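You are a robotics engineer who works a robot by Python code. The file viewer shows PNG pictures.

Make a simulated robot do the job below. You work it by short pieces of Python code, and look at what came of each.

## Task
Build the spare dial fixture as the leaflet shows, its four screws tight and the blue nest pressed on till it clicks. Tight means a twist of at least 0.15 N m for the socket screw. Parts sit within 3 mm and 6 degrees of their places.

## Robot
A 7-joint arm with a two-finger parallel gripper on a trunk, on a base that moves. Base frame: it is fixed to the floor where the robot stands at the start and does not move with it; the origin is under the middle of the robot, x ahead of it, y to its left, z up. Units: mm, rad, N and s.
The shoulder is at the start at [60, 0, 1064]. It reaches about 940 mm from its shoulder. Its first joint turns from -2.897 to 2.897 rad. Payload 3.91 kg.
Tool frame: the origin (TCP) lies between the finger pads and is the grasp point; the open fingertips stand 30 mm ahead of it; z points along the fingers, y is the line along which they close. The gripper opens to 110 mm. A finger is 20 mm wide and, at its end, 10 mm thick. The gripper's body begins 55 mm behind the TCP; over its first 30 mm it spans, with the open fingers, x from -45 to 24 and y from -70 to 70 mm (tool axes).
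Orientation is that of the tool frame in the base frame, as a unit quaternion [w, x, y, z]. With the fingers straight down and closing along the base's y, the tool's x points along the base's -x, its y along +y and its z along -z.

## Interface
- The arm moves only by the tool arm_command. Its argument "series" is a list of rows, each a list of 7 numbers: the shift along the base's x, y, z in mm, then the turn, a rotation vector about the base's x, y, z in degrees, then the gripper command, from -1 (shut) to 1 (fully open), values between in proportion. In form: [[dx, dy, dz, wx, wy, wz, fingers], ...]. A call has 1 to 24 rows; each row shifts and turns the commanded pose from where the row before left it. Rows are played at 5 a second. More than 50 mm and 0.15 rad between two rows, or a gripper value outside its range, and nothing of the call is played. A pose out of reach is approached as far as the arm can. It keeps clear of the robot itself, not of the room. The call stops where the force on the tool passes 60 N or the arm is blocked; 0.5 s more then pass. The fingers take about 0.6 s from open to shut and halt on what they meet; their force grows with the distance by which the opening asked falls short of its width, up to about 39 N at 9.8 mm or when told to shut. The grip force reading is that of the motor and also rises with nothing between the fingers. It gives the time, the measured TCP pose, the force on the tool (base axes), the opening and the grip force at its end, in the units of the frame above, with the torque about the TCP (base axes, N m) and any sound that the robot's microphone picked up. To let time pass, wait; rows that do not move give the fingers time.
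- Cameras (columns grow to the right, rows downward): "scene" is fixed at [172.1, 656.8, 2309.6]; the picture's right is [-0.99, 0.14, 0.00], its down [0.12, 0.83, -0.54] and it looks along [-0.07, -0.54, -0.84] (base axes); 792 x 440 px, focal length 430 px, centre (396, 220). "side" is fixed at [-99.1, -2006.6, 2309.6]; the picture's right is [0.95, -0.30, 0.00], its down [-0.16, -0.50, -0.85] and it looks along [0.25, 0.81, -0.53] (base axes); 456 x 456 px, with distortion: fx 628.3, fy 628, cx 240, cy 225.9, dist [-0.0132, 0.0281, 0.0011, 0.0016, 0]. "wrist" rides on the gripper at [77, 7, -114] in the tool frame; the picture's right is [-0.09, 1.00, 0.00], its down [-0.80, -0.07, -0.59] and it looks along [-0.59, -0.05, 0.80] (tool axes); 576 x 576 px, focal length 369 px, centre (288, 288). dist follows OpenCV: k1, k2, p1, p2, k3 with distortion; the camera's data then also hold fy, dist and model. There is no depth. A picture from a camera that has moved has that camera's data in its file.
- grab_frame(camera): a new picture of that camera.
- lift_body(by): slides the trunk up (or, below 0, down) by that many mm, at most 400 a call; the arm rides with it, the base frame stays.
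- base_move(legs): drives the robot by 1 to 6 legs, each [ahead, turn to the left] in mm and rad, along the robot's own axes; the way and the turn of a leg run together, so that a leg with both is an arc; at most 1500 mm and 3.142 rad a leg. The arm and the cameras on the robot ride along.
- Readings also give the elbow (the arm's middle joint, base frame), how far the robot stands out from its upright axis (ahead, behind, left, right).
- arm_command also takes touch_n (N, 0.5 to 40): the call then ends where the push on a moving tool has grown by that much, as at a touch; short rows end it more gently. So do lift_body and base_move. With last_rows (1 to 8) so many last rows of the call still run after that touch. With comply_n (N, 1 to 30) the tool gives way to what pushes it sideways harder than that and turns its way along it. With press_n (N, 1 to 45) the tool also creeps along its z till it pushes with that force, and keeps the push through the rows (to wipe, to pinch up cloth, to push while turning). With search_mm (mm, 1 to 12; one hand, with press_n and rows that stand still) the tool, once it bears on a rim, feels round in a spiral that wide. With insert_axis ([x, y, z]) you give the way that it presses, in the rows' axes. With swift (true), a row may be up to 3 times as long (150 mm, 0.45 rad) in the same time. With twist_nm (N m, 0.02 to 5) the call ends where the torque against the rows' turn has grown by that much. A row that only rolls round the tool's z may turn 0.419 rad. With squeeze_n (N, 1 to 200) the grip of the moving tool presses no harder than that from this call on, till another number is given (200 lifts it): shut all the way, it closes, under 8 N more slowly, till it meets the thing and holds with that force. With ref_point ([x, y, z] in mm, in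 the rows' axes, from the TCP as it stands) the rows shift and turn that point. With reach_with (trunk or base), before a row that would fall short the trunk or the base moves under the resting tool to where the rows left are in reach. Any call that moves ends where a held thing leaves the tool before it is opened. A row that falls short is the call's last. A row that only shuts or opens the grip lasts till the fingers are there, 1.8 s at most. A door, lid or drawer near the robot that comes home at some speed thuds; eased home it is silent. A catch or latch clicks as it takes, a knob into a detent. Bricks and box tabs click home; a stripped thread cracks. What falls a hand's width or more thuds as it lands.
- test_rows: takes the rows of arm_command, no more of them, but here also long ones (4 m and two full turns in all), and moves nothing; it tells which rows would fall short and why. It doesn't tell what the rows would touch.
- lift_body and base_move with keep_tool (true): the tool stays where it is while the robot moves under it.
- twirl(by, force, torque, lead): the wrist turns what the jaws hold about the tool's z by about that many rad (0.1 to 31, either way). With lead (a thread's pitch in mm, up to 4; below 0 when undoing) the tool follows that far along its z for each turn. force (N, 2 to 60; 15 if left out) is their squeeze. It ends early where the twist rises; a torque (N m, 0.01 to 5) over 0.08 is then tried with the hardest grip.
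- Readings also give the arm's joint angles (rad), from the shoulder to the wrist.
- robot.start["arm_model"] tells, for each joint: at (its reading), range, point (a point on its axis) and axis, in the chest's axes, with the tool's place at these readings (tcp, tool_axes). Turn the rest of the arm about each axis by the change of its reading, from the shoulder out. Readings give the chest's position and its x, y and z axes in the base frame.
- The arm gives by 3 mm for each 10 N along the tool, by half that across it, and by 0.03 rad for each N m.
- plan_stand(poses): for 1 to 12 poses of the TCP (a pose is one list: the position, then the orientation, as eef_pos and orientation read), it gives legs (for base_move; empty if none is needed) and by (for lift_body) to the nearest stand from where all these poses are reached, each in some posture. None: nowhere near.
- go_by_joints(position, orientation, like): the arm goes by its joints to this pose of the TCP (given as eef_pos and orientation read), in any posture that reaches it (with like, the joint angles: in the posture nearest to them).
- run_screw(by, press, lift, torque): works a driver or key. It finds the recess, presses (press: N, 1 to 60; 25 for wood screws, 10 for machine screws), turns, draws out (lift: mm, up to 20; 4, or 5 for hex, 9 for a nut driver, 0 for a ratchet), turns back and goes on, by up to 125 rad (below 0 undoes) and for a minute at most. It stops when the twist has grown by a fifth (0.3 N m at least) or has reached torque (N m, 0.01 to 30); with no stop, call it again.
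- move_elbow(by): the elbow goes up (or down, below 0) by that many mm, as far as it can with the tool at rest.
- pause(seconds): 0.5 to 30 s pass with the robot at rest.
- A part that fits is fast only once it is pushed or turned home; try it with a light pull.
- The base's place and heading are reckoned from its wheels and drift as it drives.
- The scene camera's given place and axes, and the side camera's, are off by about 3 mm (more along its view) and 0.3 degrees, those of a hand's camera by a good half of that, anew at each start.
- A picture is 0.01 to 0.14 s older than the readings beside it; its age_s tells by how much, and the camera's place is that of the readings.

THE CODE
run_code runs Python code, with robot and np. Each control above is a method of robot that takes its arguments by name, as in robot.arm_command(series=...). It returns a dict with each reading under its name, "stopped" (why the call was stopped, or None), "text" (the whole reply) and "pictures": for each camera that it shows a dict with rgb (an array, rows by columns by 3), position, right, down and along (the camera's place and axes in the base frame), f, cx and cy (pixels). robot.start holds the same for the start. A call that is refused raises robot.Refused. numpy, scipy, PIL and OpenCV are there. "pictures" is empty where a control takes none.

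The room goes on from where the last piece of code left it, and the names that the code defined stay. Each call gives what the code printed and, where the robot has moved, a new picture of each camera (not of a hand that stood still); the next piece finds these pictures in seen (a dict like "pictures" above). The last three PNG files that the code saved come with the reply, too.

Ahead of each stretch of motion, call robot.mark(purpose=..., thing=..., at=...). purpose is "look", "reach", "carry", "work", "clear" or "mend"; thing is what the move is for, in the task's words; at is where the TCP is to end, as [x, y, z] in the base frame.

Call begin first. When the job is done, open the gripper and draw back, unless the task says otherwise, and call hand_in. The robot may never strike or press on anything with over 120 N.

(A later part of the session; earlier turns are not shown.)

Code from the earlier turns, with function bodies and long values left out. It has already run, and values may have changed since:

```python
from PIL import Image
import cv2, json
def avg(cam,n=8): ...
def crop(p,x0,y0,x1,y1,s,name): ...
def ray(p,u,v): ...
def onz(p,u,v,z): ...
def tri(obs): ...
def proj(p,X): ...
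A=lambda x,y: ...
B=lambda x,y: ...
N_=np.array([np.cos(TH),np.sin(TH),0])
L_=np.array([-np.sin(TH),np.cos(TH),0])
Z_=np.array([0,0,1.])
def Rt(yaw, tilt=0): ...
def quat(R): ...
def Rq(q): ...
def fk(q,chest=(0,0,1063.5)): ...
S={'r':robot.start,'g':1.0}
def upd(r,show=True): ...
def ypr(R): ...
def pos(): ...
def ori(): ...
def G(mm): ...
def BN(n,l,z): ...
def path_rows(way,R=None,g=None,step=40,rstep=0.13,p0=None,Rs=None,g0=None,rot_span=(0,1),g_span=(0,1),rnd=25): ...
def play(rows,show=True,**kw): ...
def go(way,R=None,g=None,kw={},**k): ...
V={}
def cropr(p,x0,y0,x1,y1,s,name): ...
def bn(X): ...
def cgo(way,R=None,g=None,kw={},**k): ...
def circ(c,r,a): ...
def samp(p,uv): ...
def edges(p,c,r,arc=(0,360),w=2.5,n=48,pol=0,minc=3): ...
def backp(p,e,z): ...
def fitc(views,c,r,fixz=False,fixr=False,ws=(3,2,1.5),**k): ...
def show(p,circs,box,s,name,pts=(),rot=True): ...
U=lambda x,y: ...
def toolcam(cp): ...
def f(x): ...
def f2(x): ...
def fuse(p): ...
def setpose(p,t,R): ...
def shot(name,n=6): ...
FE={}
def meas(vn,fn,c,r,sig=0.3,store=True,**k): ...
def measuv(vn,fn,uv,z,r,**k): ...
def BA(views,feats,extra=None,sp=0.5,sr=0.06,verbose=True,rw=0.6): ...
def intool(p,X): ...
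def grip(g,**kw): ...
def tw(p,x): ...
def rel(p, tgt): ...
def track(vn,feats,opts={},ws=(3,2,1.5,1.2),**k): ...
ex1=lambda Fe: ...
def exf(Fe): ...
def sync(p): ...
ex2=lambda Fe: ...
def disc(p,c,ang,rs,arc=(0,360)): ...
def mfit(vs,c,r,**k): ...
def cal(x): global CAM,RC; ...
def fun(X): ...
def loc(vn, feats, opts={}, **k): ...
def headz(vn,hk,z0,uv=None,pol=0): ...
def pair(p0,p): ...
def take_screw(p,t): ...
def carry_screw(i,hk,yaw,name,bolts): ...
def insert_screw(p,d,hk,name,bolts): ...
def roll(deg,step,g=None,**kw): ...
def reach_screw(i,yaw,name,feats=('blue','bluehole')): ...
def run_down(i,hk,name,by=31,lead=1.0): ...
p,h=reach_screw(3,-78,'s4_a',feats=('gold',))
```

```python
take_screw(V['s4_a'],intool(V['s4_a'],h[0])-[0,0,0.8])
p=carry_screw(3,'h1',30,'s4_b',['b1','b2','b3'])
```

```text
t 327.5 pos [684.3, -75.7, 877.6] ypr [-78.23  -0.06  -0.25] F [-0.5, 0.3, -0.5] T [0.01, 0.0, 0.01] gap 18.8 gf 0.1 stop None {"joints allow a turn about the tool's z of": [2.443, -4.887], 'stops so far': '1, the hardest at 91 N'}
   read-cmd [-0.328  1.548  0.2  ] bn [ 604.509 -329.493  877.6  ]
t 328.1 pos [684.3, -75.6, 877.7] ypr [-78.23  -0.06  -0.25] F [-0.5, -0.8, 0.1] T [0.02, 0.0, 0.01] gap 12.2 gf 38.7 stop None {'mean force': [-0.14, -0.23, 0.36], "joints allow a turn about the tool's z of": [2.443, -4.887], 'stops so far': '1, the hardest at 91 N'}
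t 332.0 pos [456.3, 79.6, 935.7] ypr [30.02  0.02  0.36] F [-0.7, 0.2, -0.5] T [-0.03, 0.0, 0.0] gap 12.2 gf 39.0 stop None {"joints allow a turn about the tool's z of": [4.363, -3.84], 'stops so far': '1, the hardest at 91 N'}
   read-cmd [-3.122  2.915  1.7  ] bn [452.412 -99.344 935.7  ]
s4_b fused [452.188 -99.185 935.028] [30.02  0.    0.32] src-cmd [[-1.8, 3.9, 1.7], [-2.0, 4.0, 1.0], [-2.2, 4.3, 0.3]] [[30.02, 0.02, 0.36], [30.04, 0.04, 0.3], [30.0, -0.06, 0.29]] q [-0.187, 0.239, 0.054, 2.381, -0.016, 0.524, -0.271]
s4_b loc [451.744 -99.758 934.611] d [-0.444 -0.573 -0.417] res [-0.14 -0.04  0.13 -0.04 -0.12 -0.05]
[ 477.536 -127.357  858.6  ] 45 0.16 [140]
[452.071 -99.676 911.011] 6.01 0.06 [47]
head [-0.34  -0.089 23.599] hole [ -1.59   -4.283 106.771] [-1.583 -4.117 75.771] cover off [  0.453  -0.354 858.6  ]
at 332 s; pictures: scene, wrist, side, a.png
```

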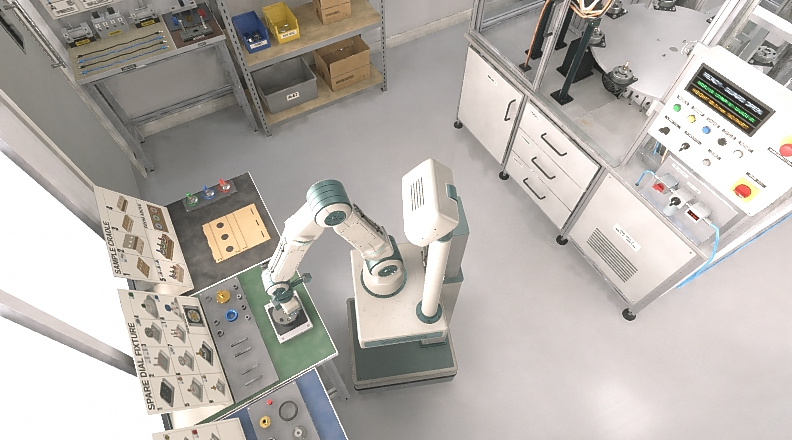

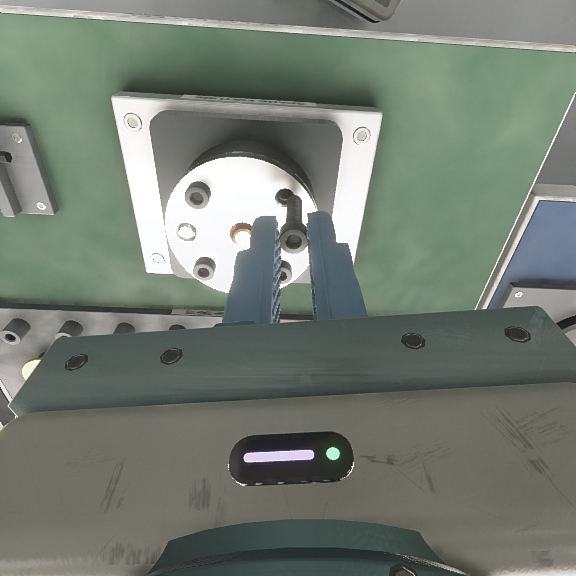

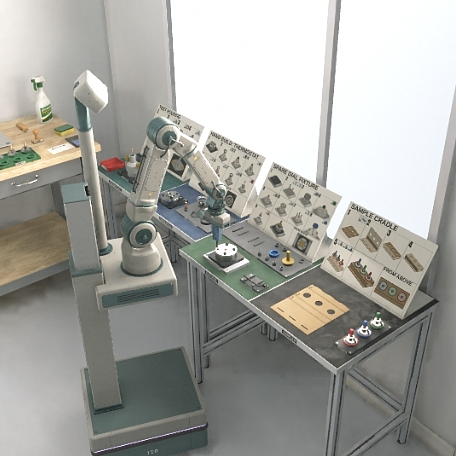

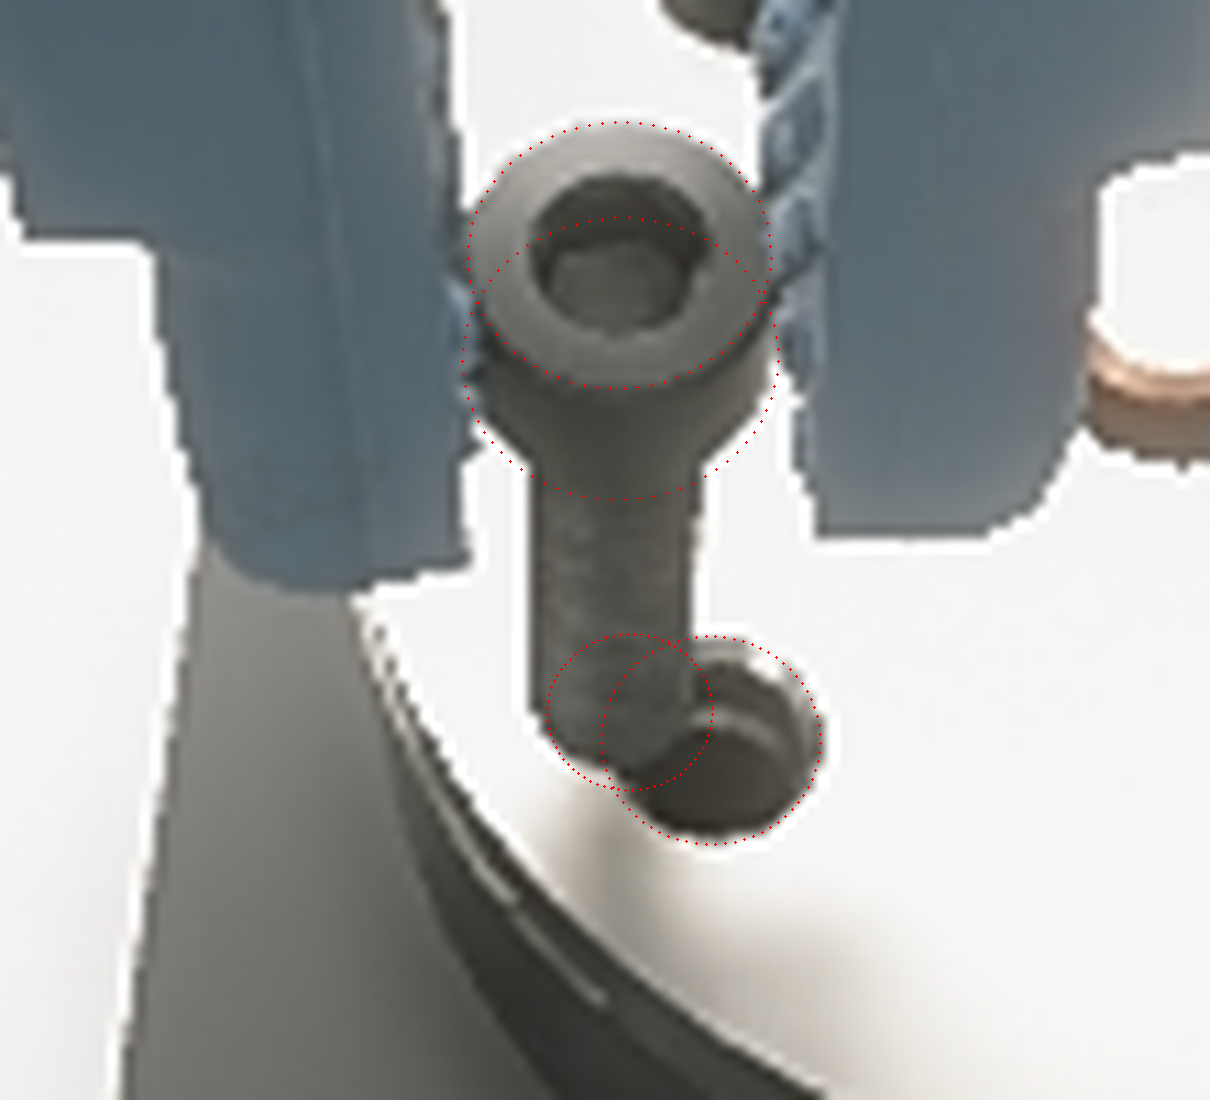

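```python
p=V['s4_b']; sync(p); c0=S['cmd']; R=p['Rt']
c=c0+R@[-1.0,-4.9,0]; c2=c0+R@[-1.1,-4.0,0]
r=cgo([c+[0,0,-2],c+[0,0,-12],c2+[0,0,-28],c2+[0,0,-42]],Rt(30,0),step=5,rnd=1,rot_span=(0.35,0.7),kw=dict(touch_n=6))
p=shot('s4_c'); loc('s4_c',['b1','b2','b3'],pol=1); h=headz('s4_c','h1',p['t'][2]-25)
show(p,list(h)+[(np.r_[FE['h1'][0][:2],858.6],5.5)],(240,165,350,265),9,'a.png')
```

```text
t 334.6 pos [458.8, 76.9, 897.0] ypr [30.13  0.14 -0.08] F [-3.3, 3.7, 1.4] T [0.08, 0.09, 0.03] gap 12.1 gf 39.1 stop stopped in row 11: the force on the tool changed by as much as was asked; the commanded pose now lies on the row's line, as far along as the tool got {"joints allow a turn about the tool's z of": [4.363, -3.84], 'stops so far': '1, the hardest at 91 N', 'stopped in row 11': "the force on the tool changed by as much as was asked; the commanded pose now lies on the row's line, as far along as the tool got"}
   read-cmd [0. 0. 0.] bn [ 453.702 -102.79   897.   ]
s4_c fused [ 453.546 -103.182  897.209] [30.09  0.1   0.03] src-cmd [[0.0, 0.0, 0.0], [-0.4, -0.1, 0.6], [-0.1, -1.1, 0.0]] [[30.13, 0.14, -0.08], [30.07, 0.04, 0.08], [30.07, 0.1, 0.09]] q [-0.19, 0.342, 0.042, 2.396, -0.033, 0.405, -0.265]
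drop b3 38 4.565064546194409
s4_c loc [ 452.745 -103.089  896.966] d [-0.801  0.093 -0.243] res [-0.   -0.12  0.02 -0.  ]
s4_c h1 head top z 871.94 871.95 side off 0.23 r 6.09 3.66 in tool [-1.081 -0.066 25.018]
at 335 s; pictures: scene, wrist, side, a.png
```

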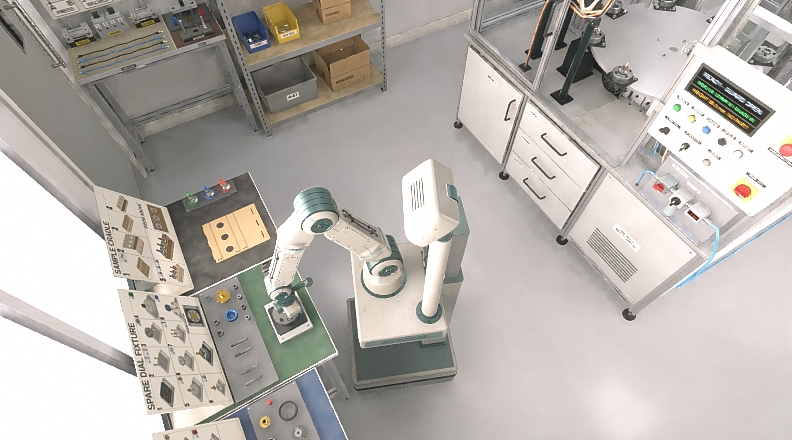

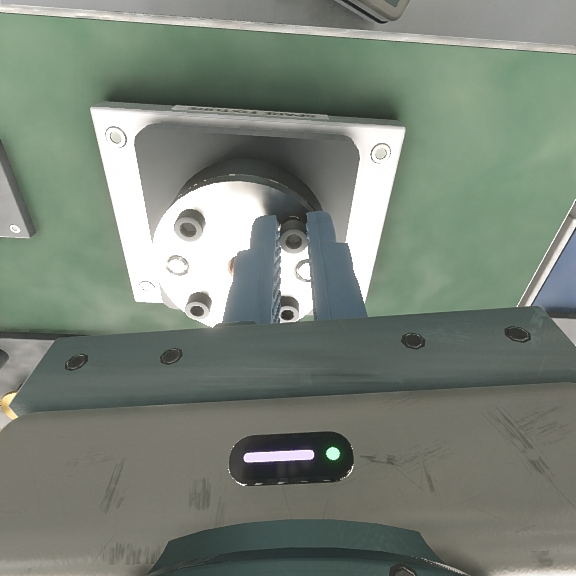

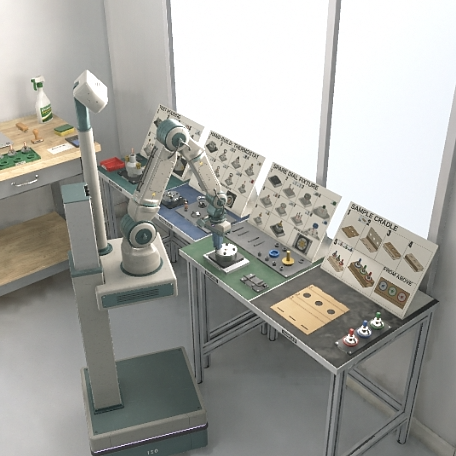

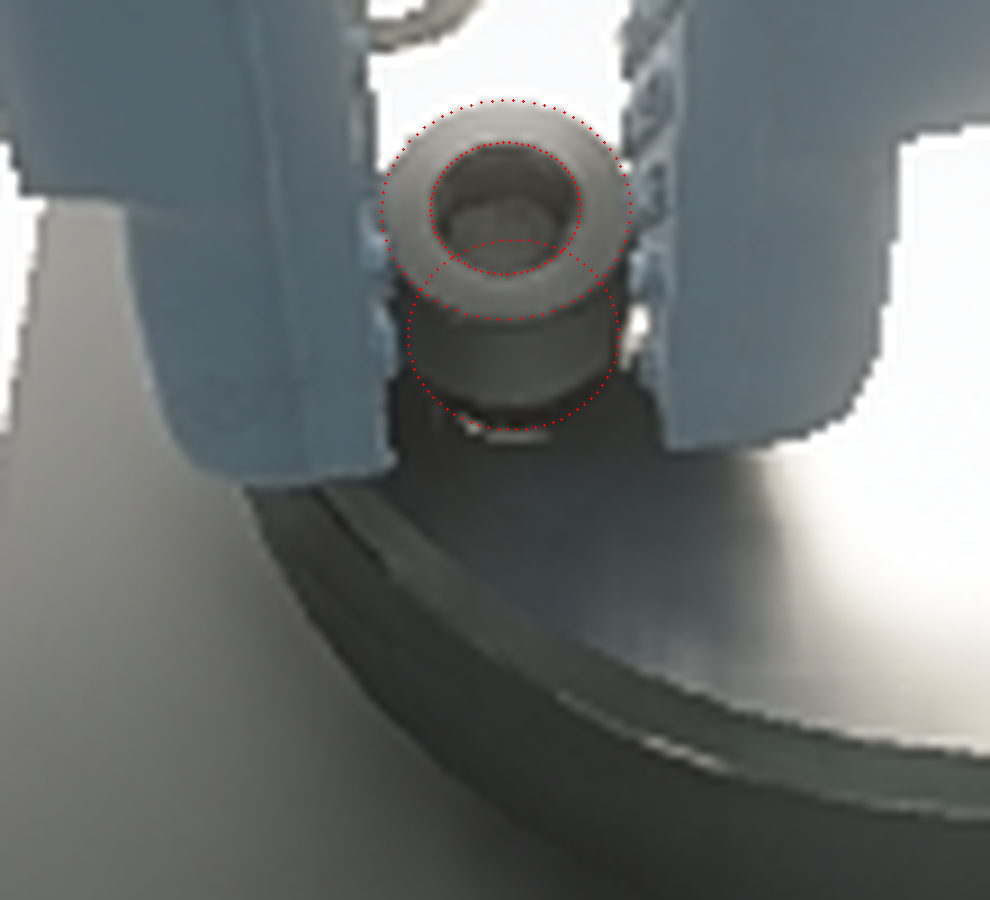

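```python
robot.mark(purpose='work',thing='socket screw 4',at=list(np.r_[FE['h1'][0][:2],892]))
play([[-0.4,1.5,0.6,0,0,0,-1]])
p=run_down(3,'h1','s4_d',by=17.27)
if not S['r']['stopped'] and p['t'][2]>893.5: p=run_down(3,'h1','s4_e',by=14.8)
```

```text
t 335.0 pos [458.8, 77.0, 897.0] ypr [30.13  0.25 -0.05] F [-4.8, 1.4, 1.6] T [0.02, 0.04, 0.03] gap 12.1 gf 39.8 stop None {"joints allow a turn about the tool's z of": [4.363, -3.84], 'stops so far': '1, the hardest at 91 N'}
t 371.4 pos [459.4, 78.4, 893.1] ypr [-60.15  -0.66  -0.68] F [-1.3, -0.4, 1.0] T [0.0, 0.02, 0.03] gap 20.8 gf 0.1 stop None {'mean force': [0.04, -0.32, -1.14], 'stops so far': '1, the hardest at 91 N', 'fingers rolled': 17.279, 'strokes': 7}
t: 371.4
eef_pos: [459.4, 78.4, 893.1]
orientation: [0.002, 0.501, 0.865, -0.008]
force: [-1.3, -0.4, 1.0]
mean force: [0.04, -0.32, -1.14]
torque: [0.0, 0.02, 0.03]
finger_gap: 20.8
gripper_force: 0.1
joint angles: [-0.545, 0.374, -0.337, 2.391, 0.264, 0.417, 1.038]
elbow: [285.6, 80.9, 1404.4]
trunk travel left (down, up): [-509.0, 101.0]
robot x, y, heading: [74.7, 2.9, 0.006]
stands out: [448.0, 250.0, 258.0, 258.0]
chest position: [73.1, -0.1, 1064.4]
chest axes: [[1.0, 0.0007, 0.0], [-0.0007, 1.0, -0.0001], [0.0, 0.0001, 1.0]]
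stops so far: 1, the hardest at 91 N
fingers rolled: 17.279
strokes: 7
s4_d fused [ 454.26  -102.378  893.637] [-60.21  -0.71  -0.7 ] src-cmd [[0.0, 0.0, 0.0], [-0.2, -1.0, 0.9], [-1.5, -1.3, 0.7]] [[-60.15, -0.66, -0.68], [-60.25, -0.7, -0.7], [-60.23, -0.78, -0.71]] q [-0.545, 0.374, -0.337, 2.391, 0.264, 0.417, 1.038]
t 405.3 pos [459.1, 77.8, 890.3] ypr [-42.81  -0.82  -1.15] F [0.4, 0.4, -0.6] T [-0.03, 0.01, -0.05] gap 19.8 gf 0.1 stop the twist at the wrist rose to the torque asked for {'mean force': [-0.09, -0.21, -0.31], 'stops so far': '1, the hardest at 91 N', 'fingers rolled': 13.299, 'strokes': 7}
t: 405.3
eef_pos: [459.1, 77.8, 890.3]
orientation: [0.003, 0.365, 0.931, -0.012]
force: [0.4, 0.4, -0.6]
mean force: [-0.09, -0.21, -0.31]
torque: [-0.03, 0.01, -0.05]
finger_gap: 19.8
gripper_force: 0.1
joint angles: [-0.483, 0.375, -0.264, 2.391, 0.185, 0.401, 0.813]
elbow: [290.0, 72.6, 1407.2]
trunk travel left (down, up): [-509.0, 101.0]
robot x, y, heading: [74.7, 2.9, 0.006]
stands out: [443.0, 250.0, 258.0, 258.0]
chest position: [72.7, 0.2, 1064.1]
chest axes: [[1.0, 0.0007, 0.0], [-0.0007, 1.0, -0.0001], [0.0, 0.0001, 1.0]]
stops so far: 1, the hardest at 91 N
fingers rolled: 13.299
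strokes: 7
stopped: the twist at the wrist rose to the torque asked for
s4_e fused [ 453.976 -102.292  890.676] [-42.8   -0.87  -1.13] src-cmd [[0.0, 0.0, 0.0], [0.4, -0.8, 0.8], [-1.4, 0.1, 0.4]] [[-42.81, -0.82, -1.15], [-42.83, -0.9, -1.11], [-42.75, -0.89, -1.11]] q [-0.483, 0.375, -0.264, 2.391, 0.185, 0.401, 0.813]
at 405 s; pictures: scene, wrist, side, a.png
```

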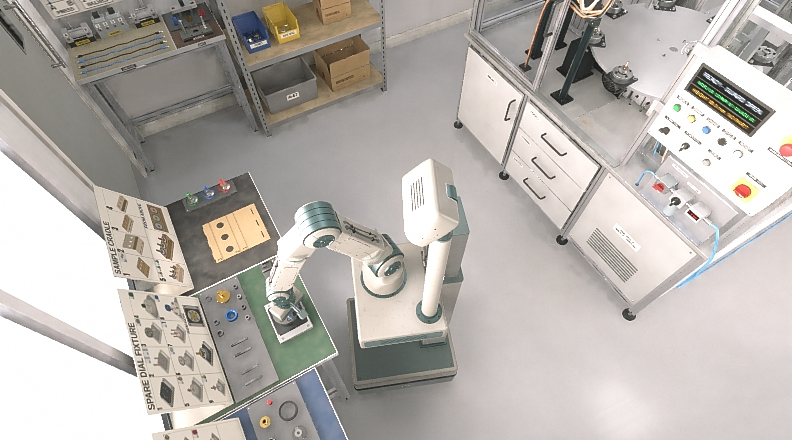

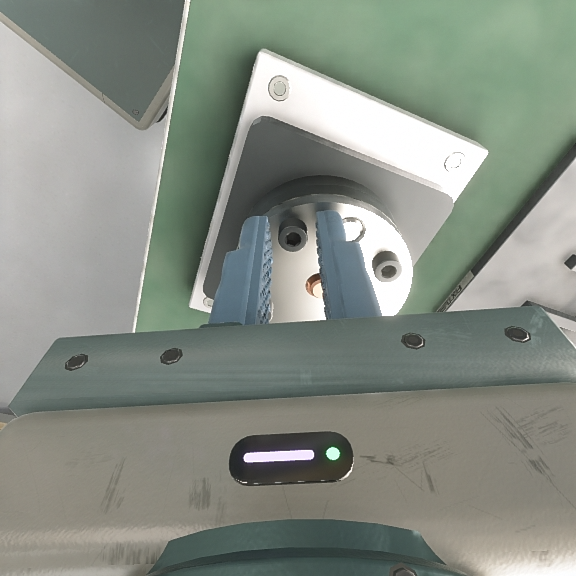

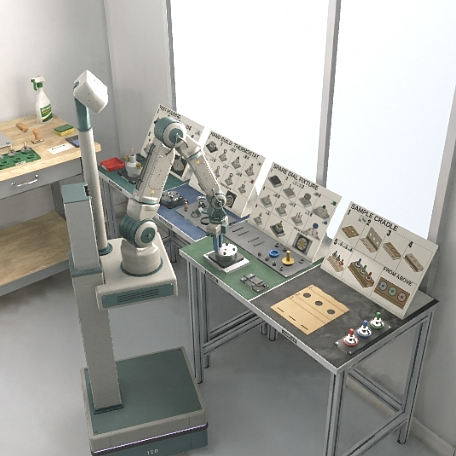

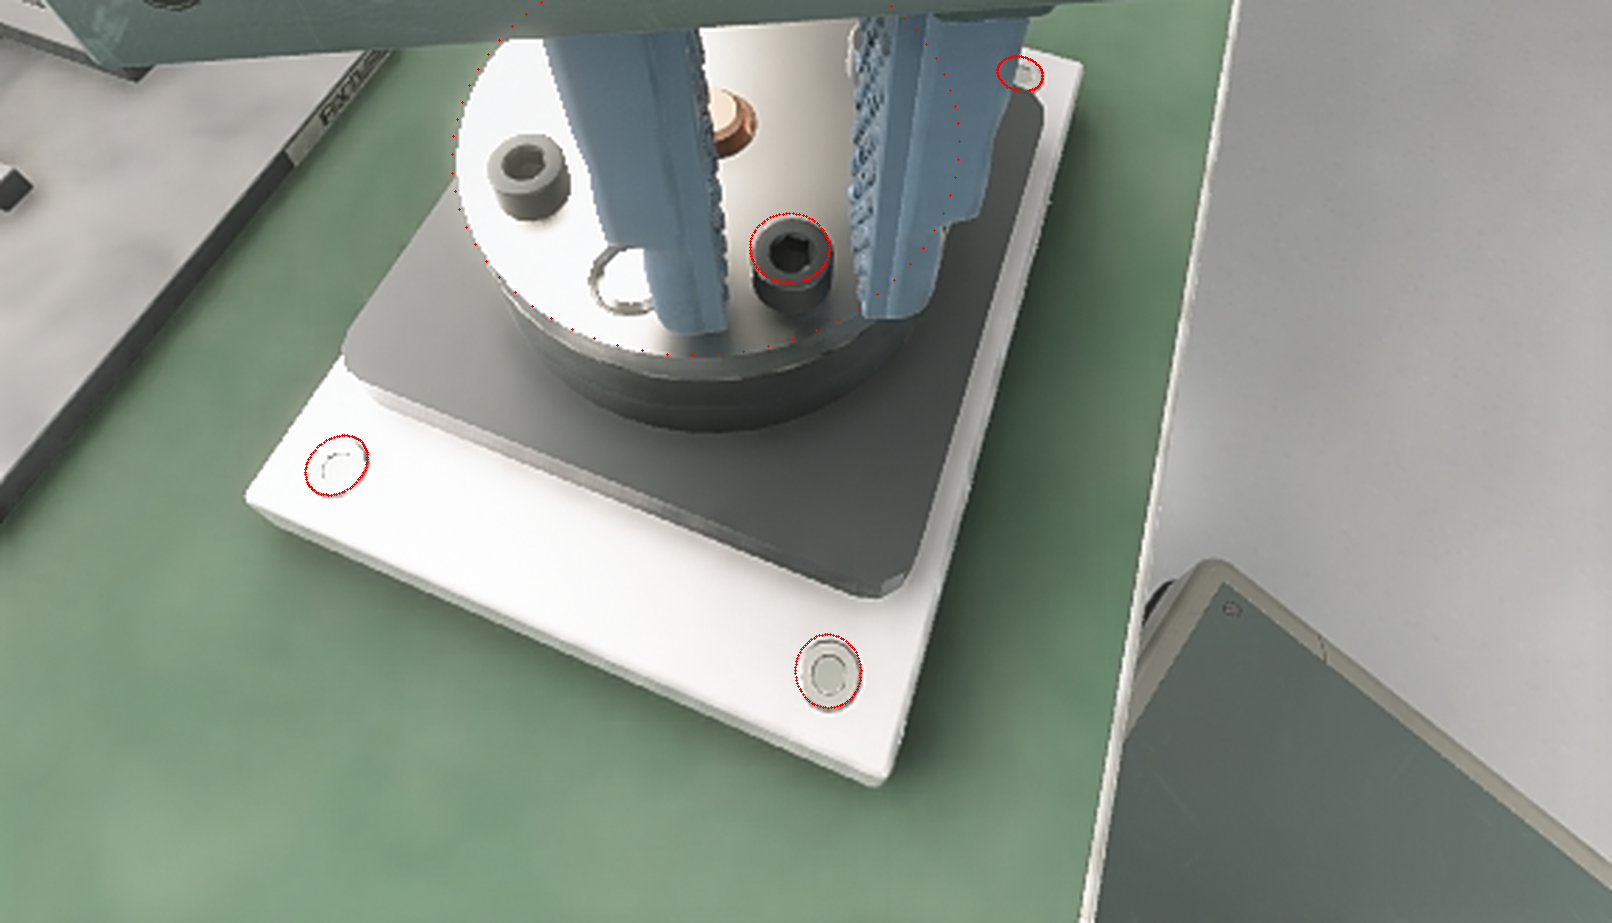

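```python
loc('s4_e',['b1','b4'],pol=1); headz('s4_e','h1',866.3)
Ua=lambda x,y:(V['s4_a'],230-x/6,330-y/6); Ub=lambda x,y:(V['s3_b'],200-x/7,300-y/7)
for k,a,b in [('label',(1272,406),(1235,688)),('plFL',(1141,1184),(414,568)),('plFR',(503,165),(1224,239)),('r1a',(1058,892),(633,468)),('r1b',(1016,806),(692,447)),('r2a',(753,417),(1004,319)),('r2b',(716,350),(1057,298)),('blkA',(705,247),(1190,315)),('blkB',(820,218),(1275,412)),('blkC',(608,106),(1330,255)),('tip',(691,137),(1312,292))]:
    X,e=tri([Ua(*a),Ub(*b)]); print(k,bn(X),e)
print('plNL',bn(onz(*Ub(797,1112),807.5)),'r1n',bn(onz(*Ub(1016,978),819.5)),'end',bn(onz(*Ub(820,885),822.5)))
def ortho(p,z,n0,n1,l0,l1,s):
    n=np.arange(n1,n0,-1/s); l=np.arange(l1,l0,-1/s); X=n[:,None,None]*N_+l[None,:,None]*L_+z*Z_
    uv=proj(p,X); return Image.fromarray(cv2.remap(p['rgb'],(uv[...,0]-.5).astype(np.float32),(uv[...,1]-.5).astype(np.float32),cv2.INTER_CUBIC))
im=Image.new('RGB',(1680,1080))
for i,v in enumerate(['s2_c','s4_a','s3_b','s3_a']): im.paste(ortho(V[v],823,430,520,-390,-250,6),(840*(i%2),540*(i//2)))
im.save('a.png')
```

```text
s4_e loc [ 454.36  -102.726  890.909] d [ 0.384 -0.434  0.234] res [-0.04  0.1   0.07 -0.01]
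s4_e h1 head top z 865.58 865.51 side off 0.25 r 6.42 3.23 in tool [ 0.152  0.026 25.404]
label [ 450.744 -321.662  823.95 ] [0.13, 0.13]
plFL [ 495.044 -267.738  806.721] [0.02, 0.02]
plFR [ 494.016 -376.615  807.389] [0.32, 0.32]
r1a [ 493.184 -288.994  816.608] [0.28, 0.28]
r1b [ 492.589 -296.026  817.253] [0.02, 0.02]
r2a [ 492.48  -336.616  817.165] [0.09, 0.09]
r2b [ 492.229 -343.865  817.51 ] [0.27, 0.27]
blkA [ 485.534 -356.069  816.485] [0.03, 0.03]
blkB [ 473.004 -355.424  817.001] [0.51, 0.51]
blkC [ 485.534 -375.349  816.795] [0.1, 0.1]
tip [ 481.965 -367.027  819.829] [0.15, 0.15]
plNL [ 436.435 -267.205  807.5  ] r1n [ 437.724 -286.068  819.5  ] end [ 450.753 -273.661  822.5  ]
at 405 s; pictures: a.png
```

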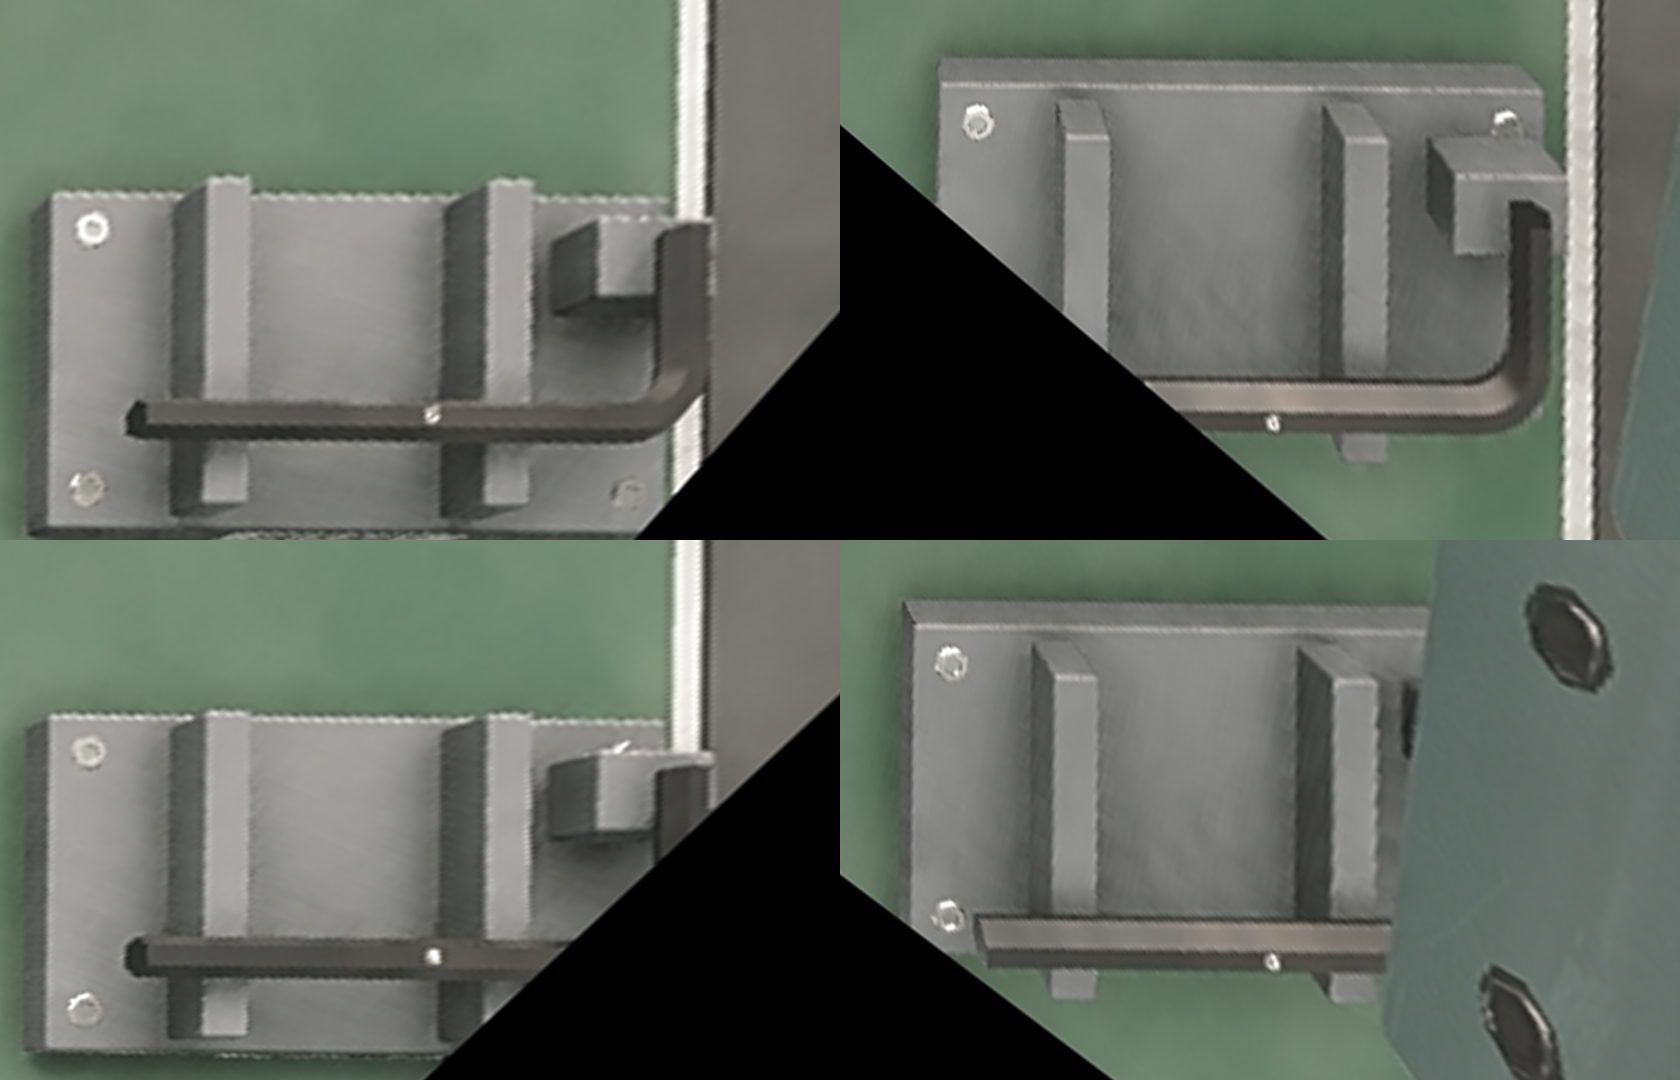

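```python
for v,b in (('s2_i',['b2','b4']),('s3_d',['b2','b3','b4'])): loc(v,b,pol=1)
sets={'h4':['s2_e','s2_g','s3_e','s2_j'],'h2':['s2_j','s3_b','s3_c','s4_c'],'h3':['s3_e','s4_b','s4_c','s3_e'],'h1':['s4_e']}
im=Image.new('RGB',(1280,1280))
for j,(k,vs_) in enumerate(sets.items()):
    c=bn(FE[k][0])
    for i,v in enumerate(vs_):
        t=np.array(ortho(V[v],865.7,c[0]-8,c[0]+8,c[1]-8,c[1]+8,20)).astype(float)
        m=t[70:250,70:250].mean(2); lo,hi=np.percentile(m,1),np.percentile(m,92)
        im.paste(Image.fromarray(np.clip((t-lo)/(hi-lo)*220,0,255).astype(np.uint8)),(320*i,320*j))
im.save('a.png')
```

```text
s2_i loc [ 452.086 -150.298  892.331] d [-0.222 -0.436 -0.082] res [ 0.06 -0.09  0.03  0.07]
drop b4 37 4.732844932172169
s3_d loc [ 500.271 -150.892  893.045] d [-0.2   -0.424  0.079] res [ 0.03  0.03  0.04 -0.04]
at 405 s; pictures: a.png
```

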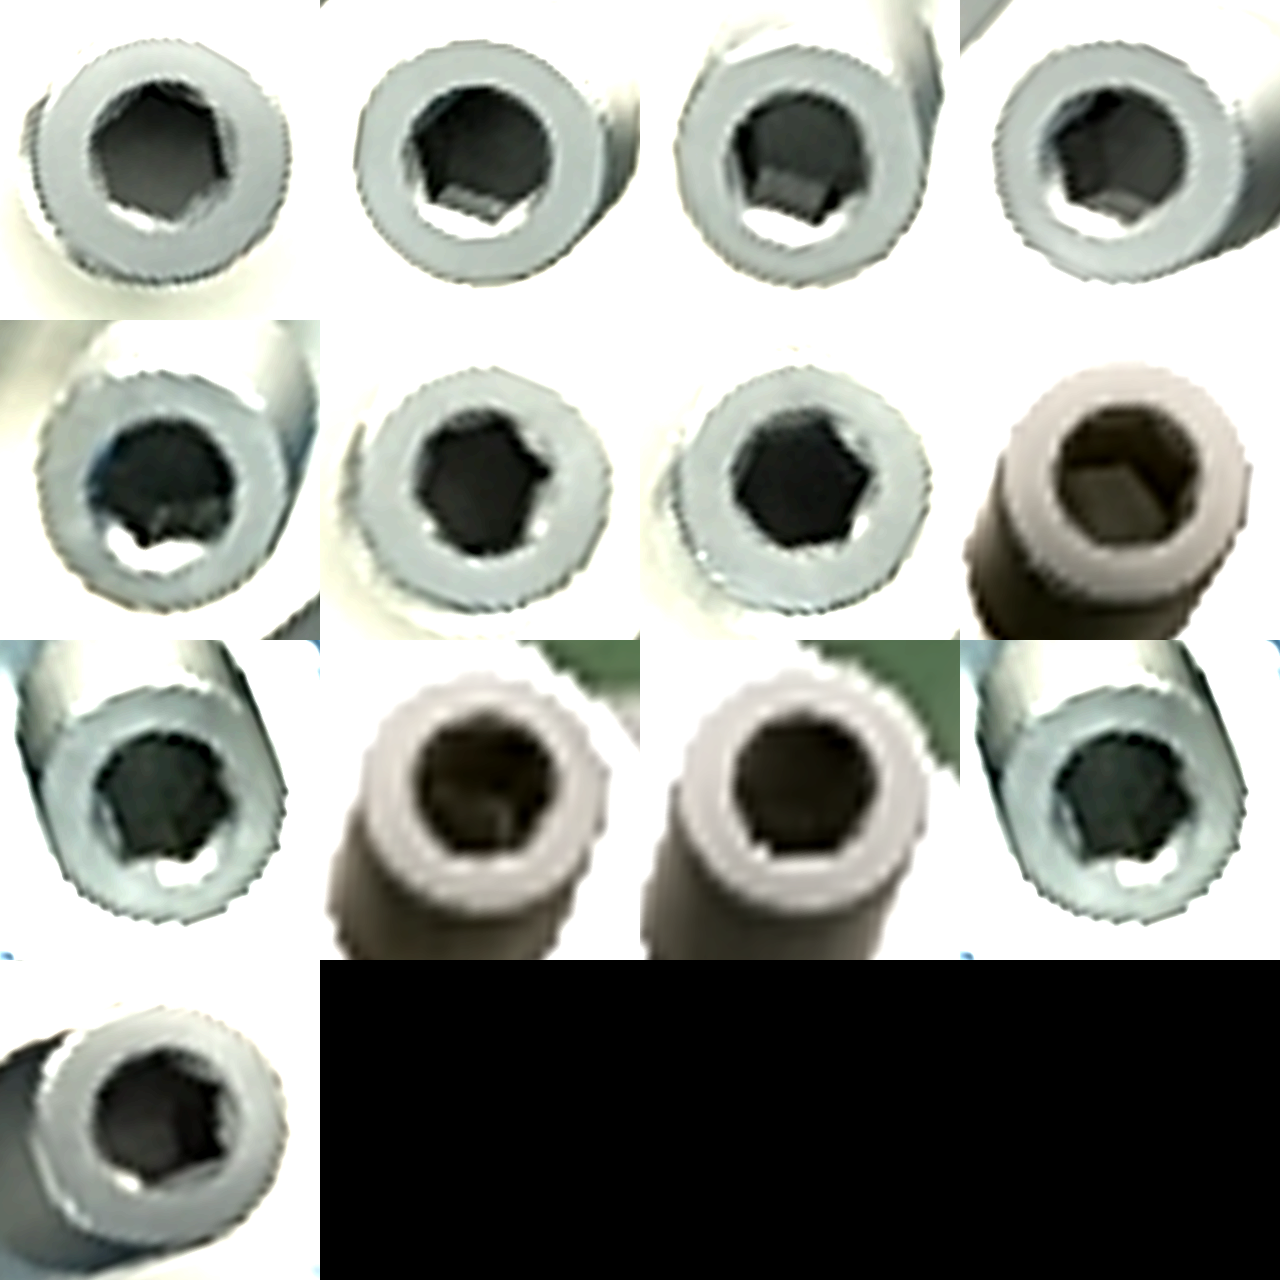

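```python
am=robot.start['arm_model']
print(am)
print(list(V.keys()))
print({k:(np.round(bn(v[0]),1).tolist(),v[1:]) for k,v in FE.items()})
ortho(V['s4_e'],866.3,420,535,-185,-70,8).save('o1.png')
Image.fromarray(V['s4_e']['rgb']).rotate(180).save('w.png')
Image.fromarray(robot.grab_frame(camera='side')['pictures']['side']['rgb']).resize((912,912),Image.LANCZOS).save('side.png')
```

```text
{'at': [0.16389, -0.10681, -0.57491, 2.29074, -0.07173, 0.94161, -0.69394], 'range': [[-2.86234, 2.86234], [-1.46608, 2.05949], [-2.56563, 2.56563], [0.03491, 2.56563], [-2.86234, 2.86234], [-2.00713, 2.00713], [-3.00197, 3.00197]], 'point': [[60.0, 0.0, -159.9], [60.0, 0.0, 0.1], [48.0, 2.0, 113.4], [47.8, -18.8, 381.3], [132.7, -93.0, 345.9], [280.7, -216.1, 205.8], [280.7, -216.1, 135.8]], 'axis': [[0.0, 0.0, -1.0], [0.1631, 0.9866, 0.0], [-0.1052, 0.0174, 0.9943], [0.6704, 0.7397, 0.058], [0.6216, -0.5172, -0.5884], [0.6396, 0.7687, 0.0], [0.0001, 0.0, -1.0]], 'slides': [False, False, False, False, False, False, False], 'tcp': [280.7, -216.1, 0.8], 'tool_axes': [[-1.0, 0.0001, -0.0001], [0.0001, 1.0, 0.0], [0.0001, 0.0, -1.0]]}
['leaf1', 'leaf2', 'tray1', 'pin1a', 'pin1b', 'pin1c', 'fx1', 'fx2', 'fx3', 'pin2a', 'fx4', 'fx5', 'hs_a', 'hs_b', 'hs_c', 'hs_d', 'sp_a', 'sp_b', 'sp_c', 'pl_a', 'pl_b', 'pl_c', 'pl_d', 'cv_a', 'cv_b', 'cv_c', 'cv_d', 'cv_e', 's1_a', 's1_b', 's1_c', 's1_d', 's1_e', 's1_f', 's1_g', 's1_h', 's1_i', 's1_j', 's1_k', 's1_l', 's2_a', 's2_b', 's2_c', 's2_d', 's2_e', 's2_f', 's2_g', 's2_h', 's2_i', 's2_j', 's3_a', 's3_b', 's3_c', 's3_d', 's3_e', 's4_a', 's4_b', 's4_c', 's4_d', 's4_e']
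{'pin1': ([709.5, -189.5, 851.7], (np.float64(5.038597640014003),)), 'pin2': ([708.9, -234.5, 851.7], (np.float64(4.008841423140366),)), 'blue': ([653.2, -232.0, 821.3], (np.float64(21.581684520660932),)), 'bluehole': ([653.2, -232.0, 810.6], (np.float64(6.504807599306085),)), 'cover': ([662.6, -106.9, 823.1], (np.float64(45.18458544039887),)), 'cv0': ([662.5, -106.8, 821.6], (np.float64(7.152393133638697),)), 'cv1': ([696.3, -109.8, 821.1], (np.float64(4.597633657098143),)), 'cv2': ([659.0, -140.4, 821.9], (np.float64(4.787180282257866),)), 'cv3': ([665.8, -73.6, 821.8], (np.float64(4.667415842008881),)), 'cvA': ([688.2, -85.9, 821.8], (np.float64(6.475530139559243),)), 'cvB': ([636.8, -127.9, 821.4], (np.float64(5.633022119243372),)), 'bolt': ([727.7, -372.6, 808.1], (np.float64(2.955160887696123),)), 'hA': ([477.1, -94.1, 827.9], (np.float64(7.133318778793564),)), 'hB': ([476.6, -160.0, 827.9], (np.float64(5.983598694834107),)), 'h1': ([453.8, -103.2, 827.8], (np.float64(4.425356653762187),)), 'h2': ([453.3, -150.2, 828.0], (np.float64(4.4137594537073435),)), 'h3': ([500.4, -151.0, 827.9], (np.float64(4.586623667029513),)), 'b1': ([429.7, -57.7, 816.1], (np.float64(5.404461732784496),)), 'b2': ([428.3, -195.4, 816.1], (np.float64(5.442465263111195),)), 'b3': ([524.2, -196.5, 816.1], (np.float64(5.517954883656559),)), 'b4': ([525.7, -58.6, 816.1], (np.float64(5.462440581273128),)), 'h4': ([500.9, -103.6, 827.9], (np.float64(4.600014463733371),)), 'hs1': ([676.8, -29.9, 837.3], (np.float64(4.480317821059691),)), 'hsB': ([694.2, -11.3, 837.3], (np.float64(5.295809956717177),)), 'hs2': ([694.1, 14.1, 837.3], (np.float64(4.559362883994617),)), 'hs3': ([632.5, -12.8, 837.4], (np.float64(4.750453852622269),)), 'hs0': ([663.8, 1.2, 837.3], (np.float64(14.239987666322865),)),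 'hs': ([663.4, 0.7, 838.7], (np.float64(44.745655691005396),)), 'hsA': ([632.8, 12.5, 837.3], (np.float64(6.465539635674049),)), 'hs4': ([650.1, 31.2, 837.3], (np.float64(4.598116315009316),)), 'pltop': ([707.7, -339.2, 836.0], (np.float64(4.978676774690469),)), 'plfl': ([707.8, -339.2, 821.8], (np.float64(12.50217718529652),)), 'gold': ([655.0, -313.8, 823.3], (np.float64(24.74832269507338),)), 'sc0': ([605.0, -193.4, 852.6], (np.float64(6.238402728931815),)), 'sc1': ([604.7, -239.2, 852.5], (np.float64(6.339886950802838),)), 'sc2': ([604.2, -285.1, 852.6], (np.float64(6.293969073106936),)), 'sc3': ([603.7, -331.1, 852.5], (np.float64(6.2686381175627455),)), 'crim': ([478.1, -126.9, 858.4], (np.float64(45.086033631217084),)), 'cs3': ([501.1, -150.9, 859.3], (5.5,))}
at 405 s; pictures: o1.png, w.png, side.png
```

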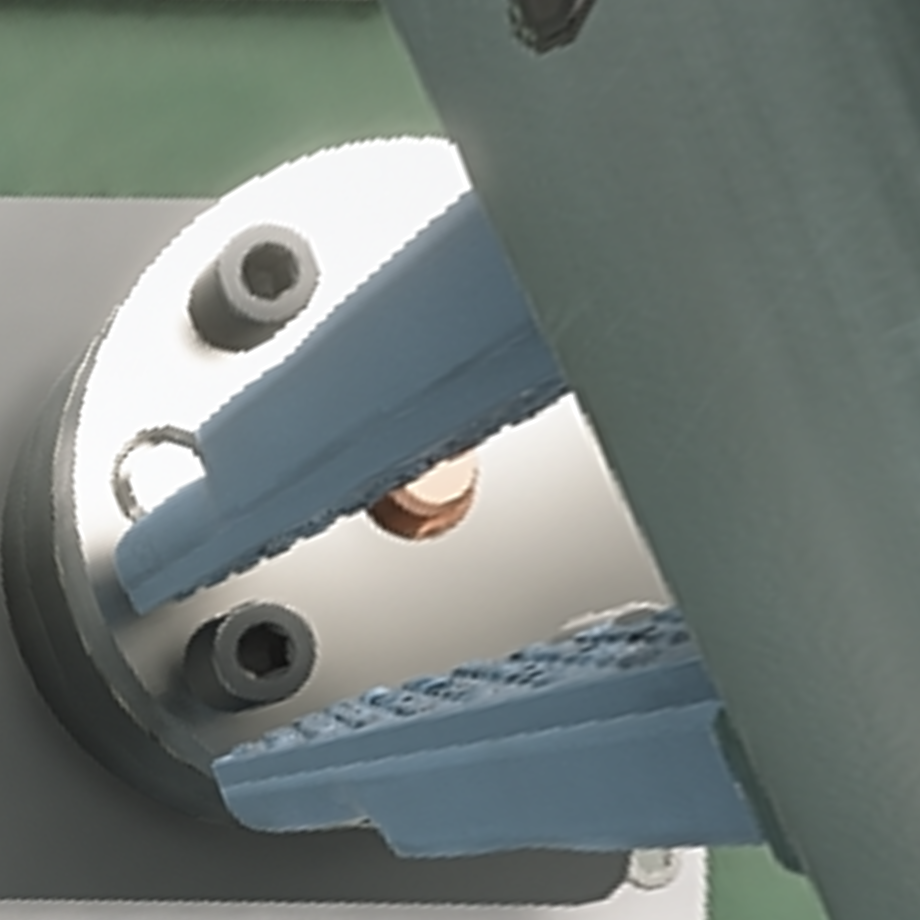

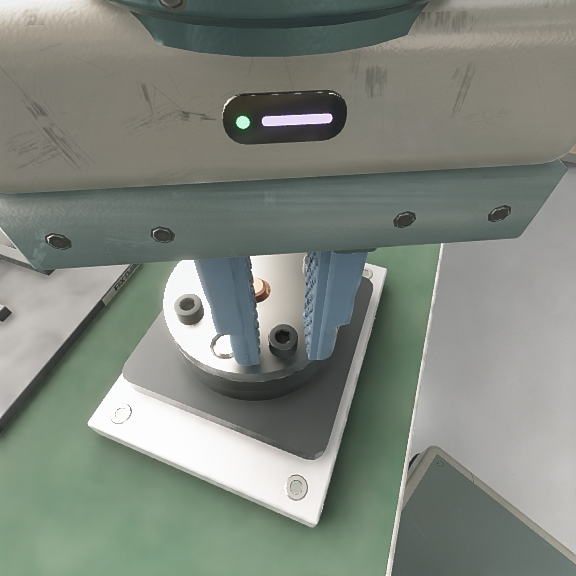

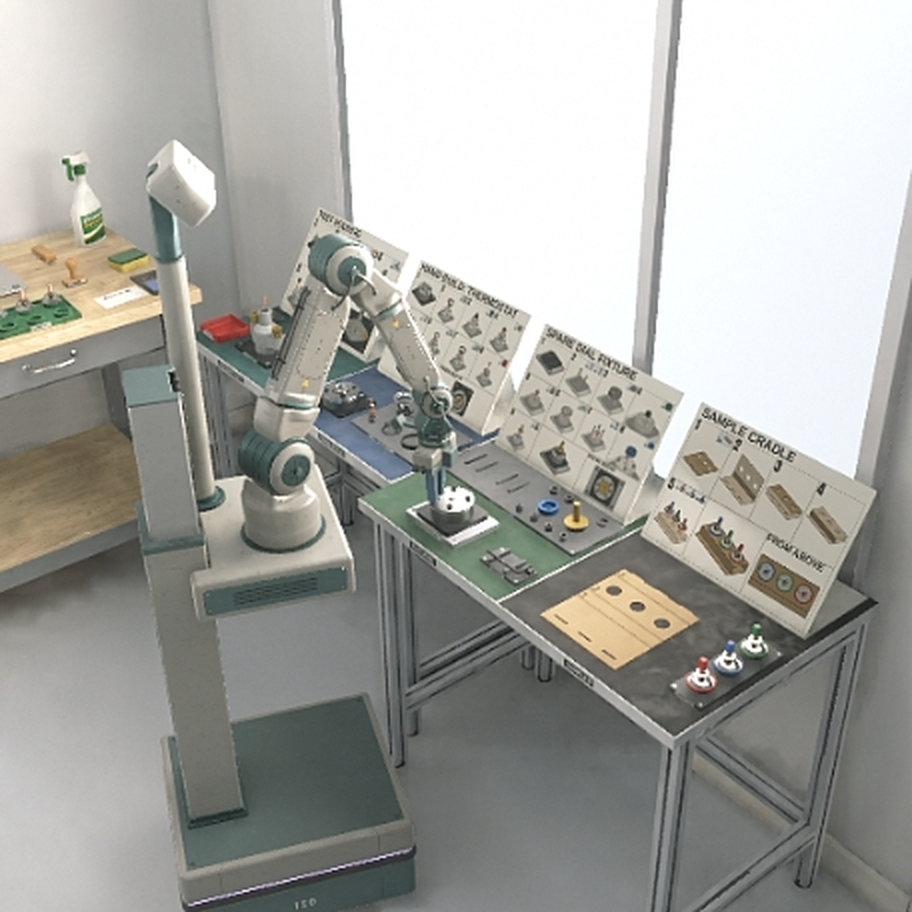

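```python
Image.fromarray(V['leaf2']['rgb']).crop((0,0,576,330)).rotate(180).resize((1440,825),Image.LANCZOS).save('l2.png')
kc=BN(460,-320,820)
best=[]
for k,p in V.items():
    try:
        uv=proj(p,kc); d=np.linalg.norm(kc-p['position'])
        if 20<uv[0]<556 and 10<uv[1]<310 and (kc-p['position'])@p['along']>0: best.append((round(d),k,np.round(uv)))
    except Exception as e: pass
best.sort(key=lambda x:x[0]); print(best)
ims=[ortho(V[b[1]],820,425,510,-390,-255,5) for b in best[:4]]
W,H=ims[0].size; im=Image.new('RGB',(2*W,2*H))
for i,x in enumerate(ims): im.paste(x,((i%2)*W,(i//2)*H))
im.save('k.png')
```

```text
[(250, 's4_a', array([ 34., 252.])), (262, 's3_a', array([ 73., 306.])), (285, 's2_d', array([ 42., 278.])), (306, 's3_b', array([ 39., 210.])), (311, 's2_c', array([ 73., 248.]))]
at 405 s; pictures: l2.png, k.png
```

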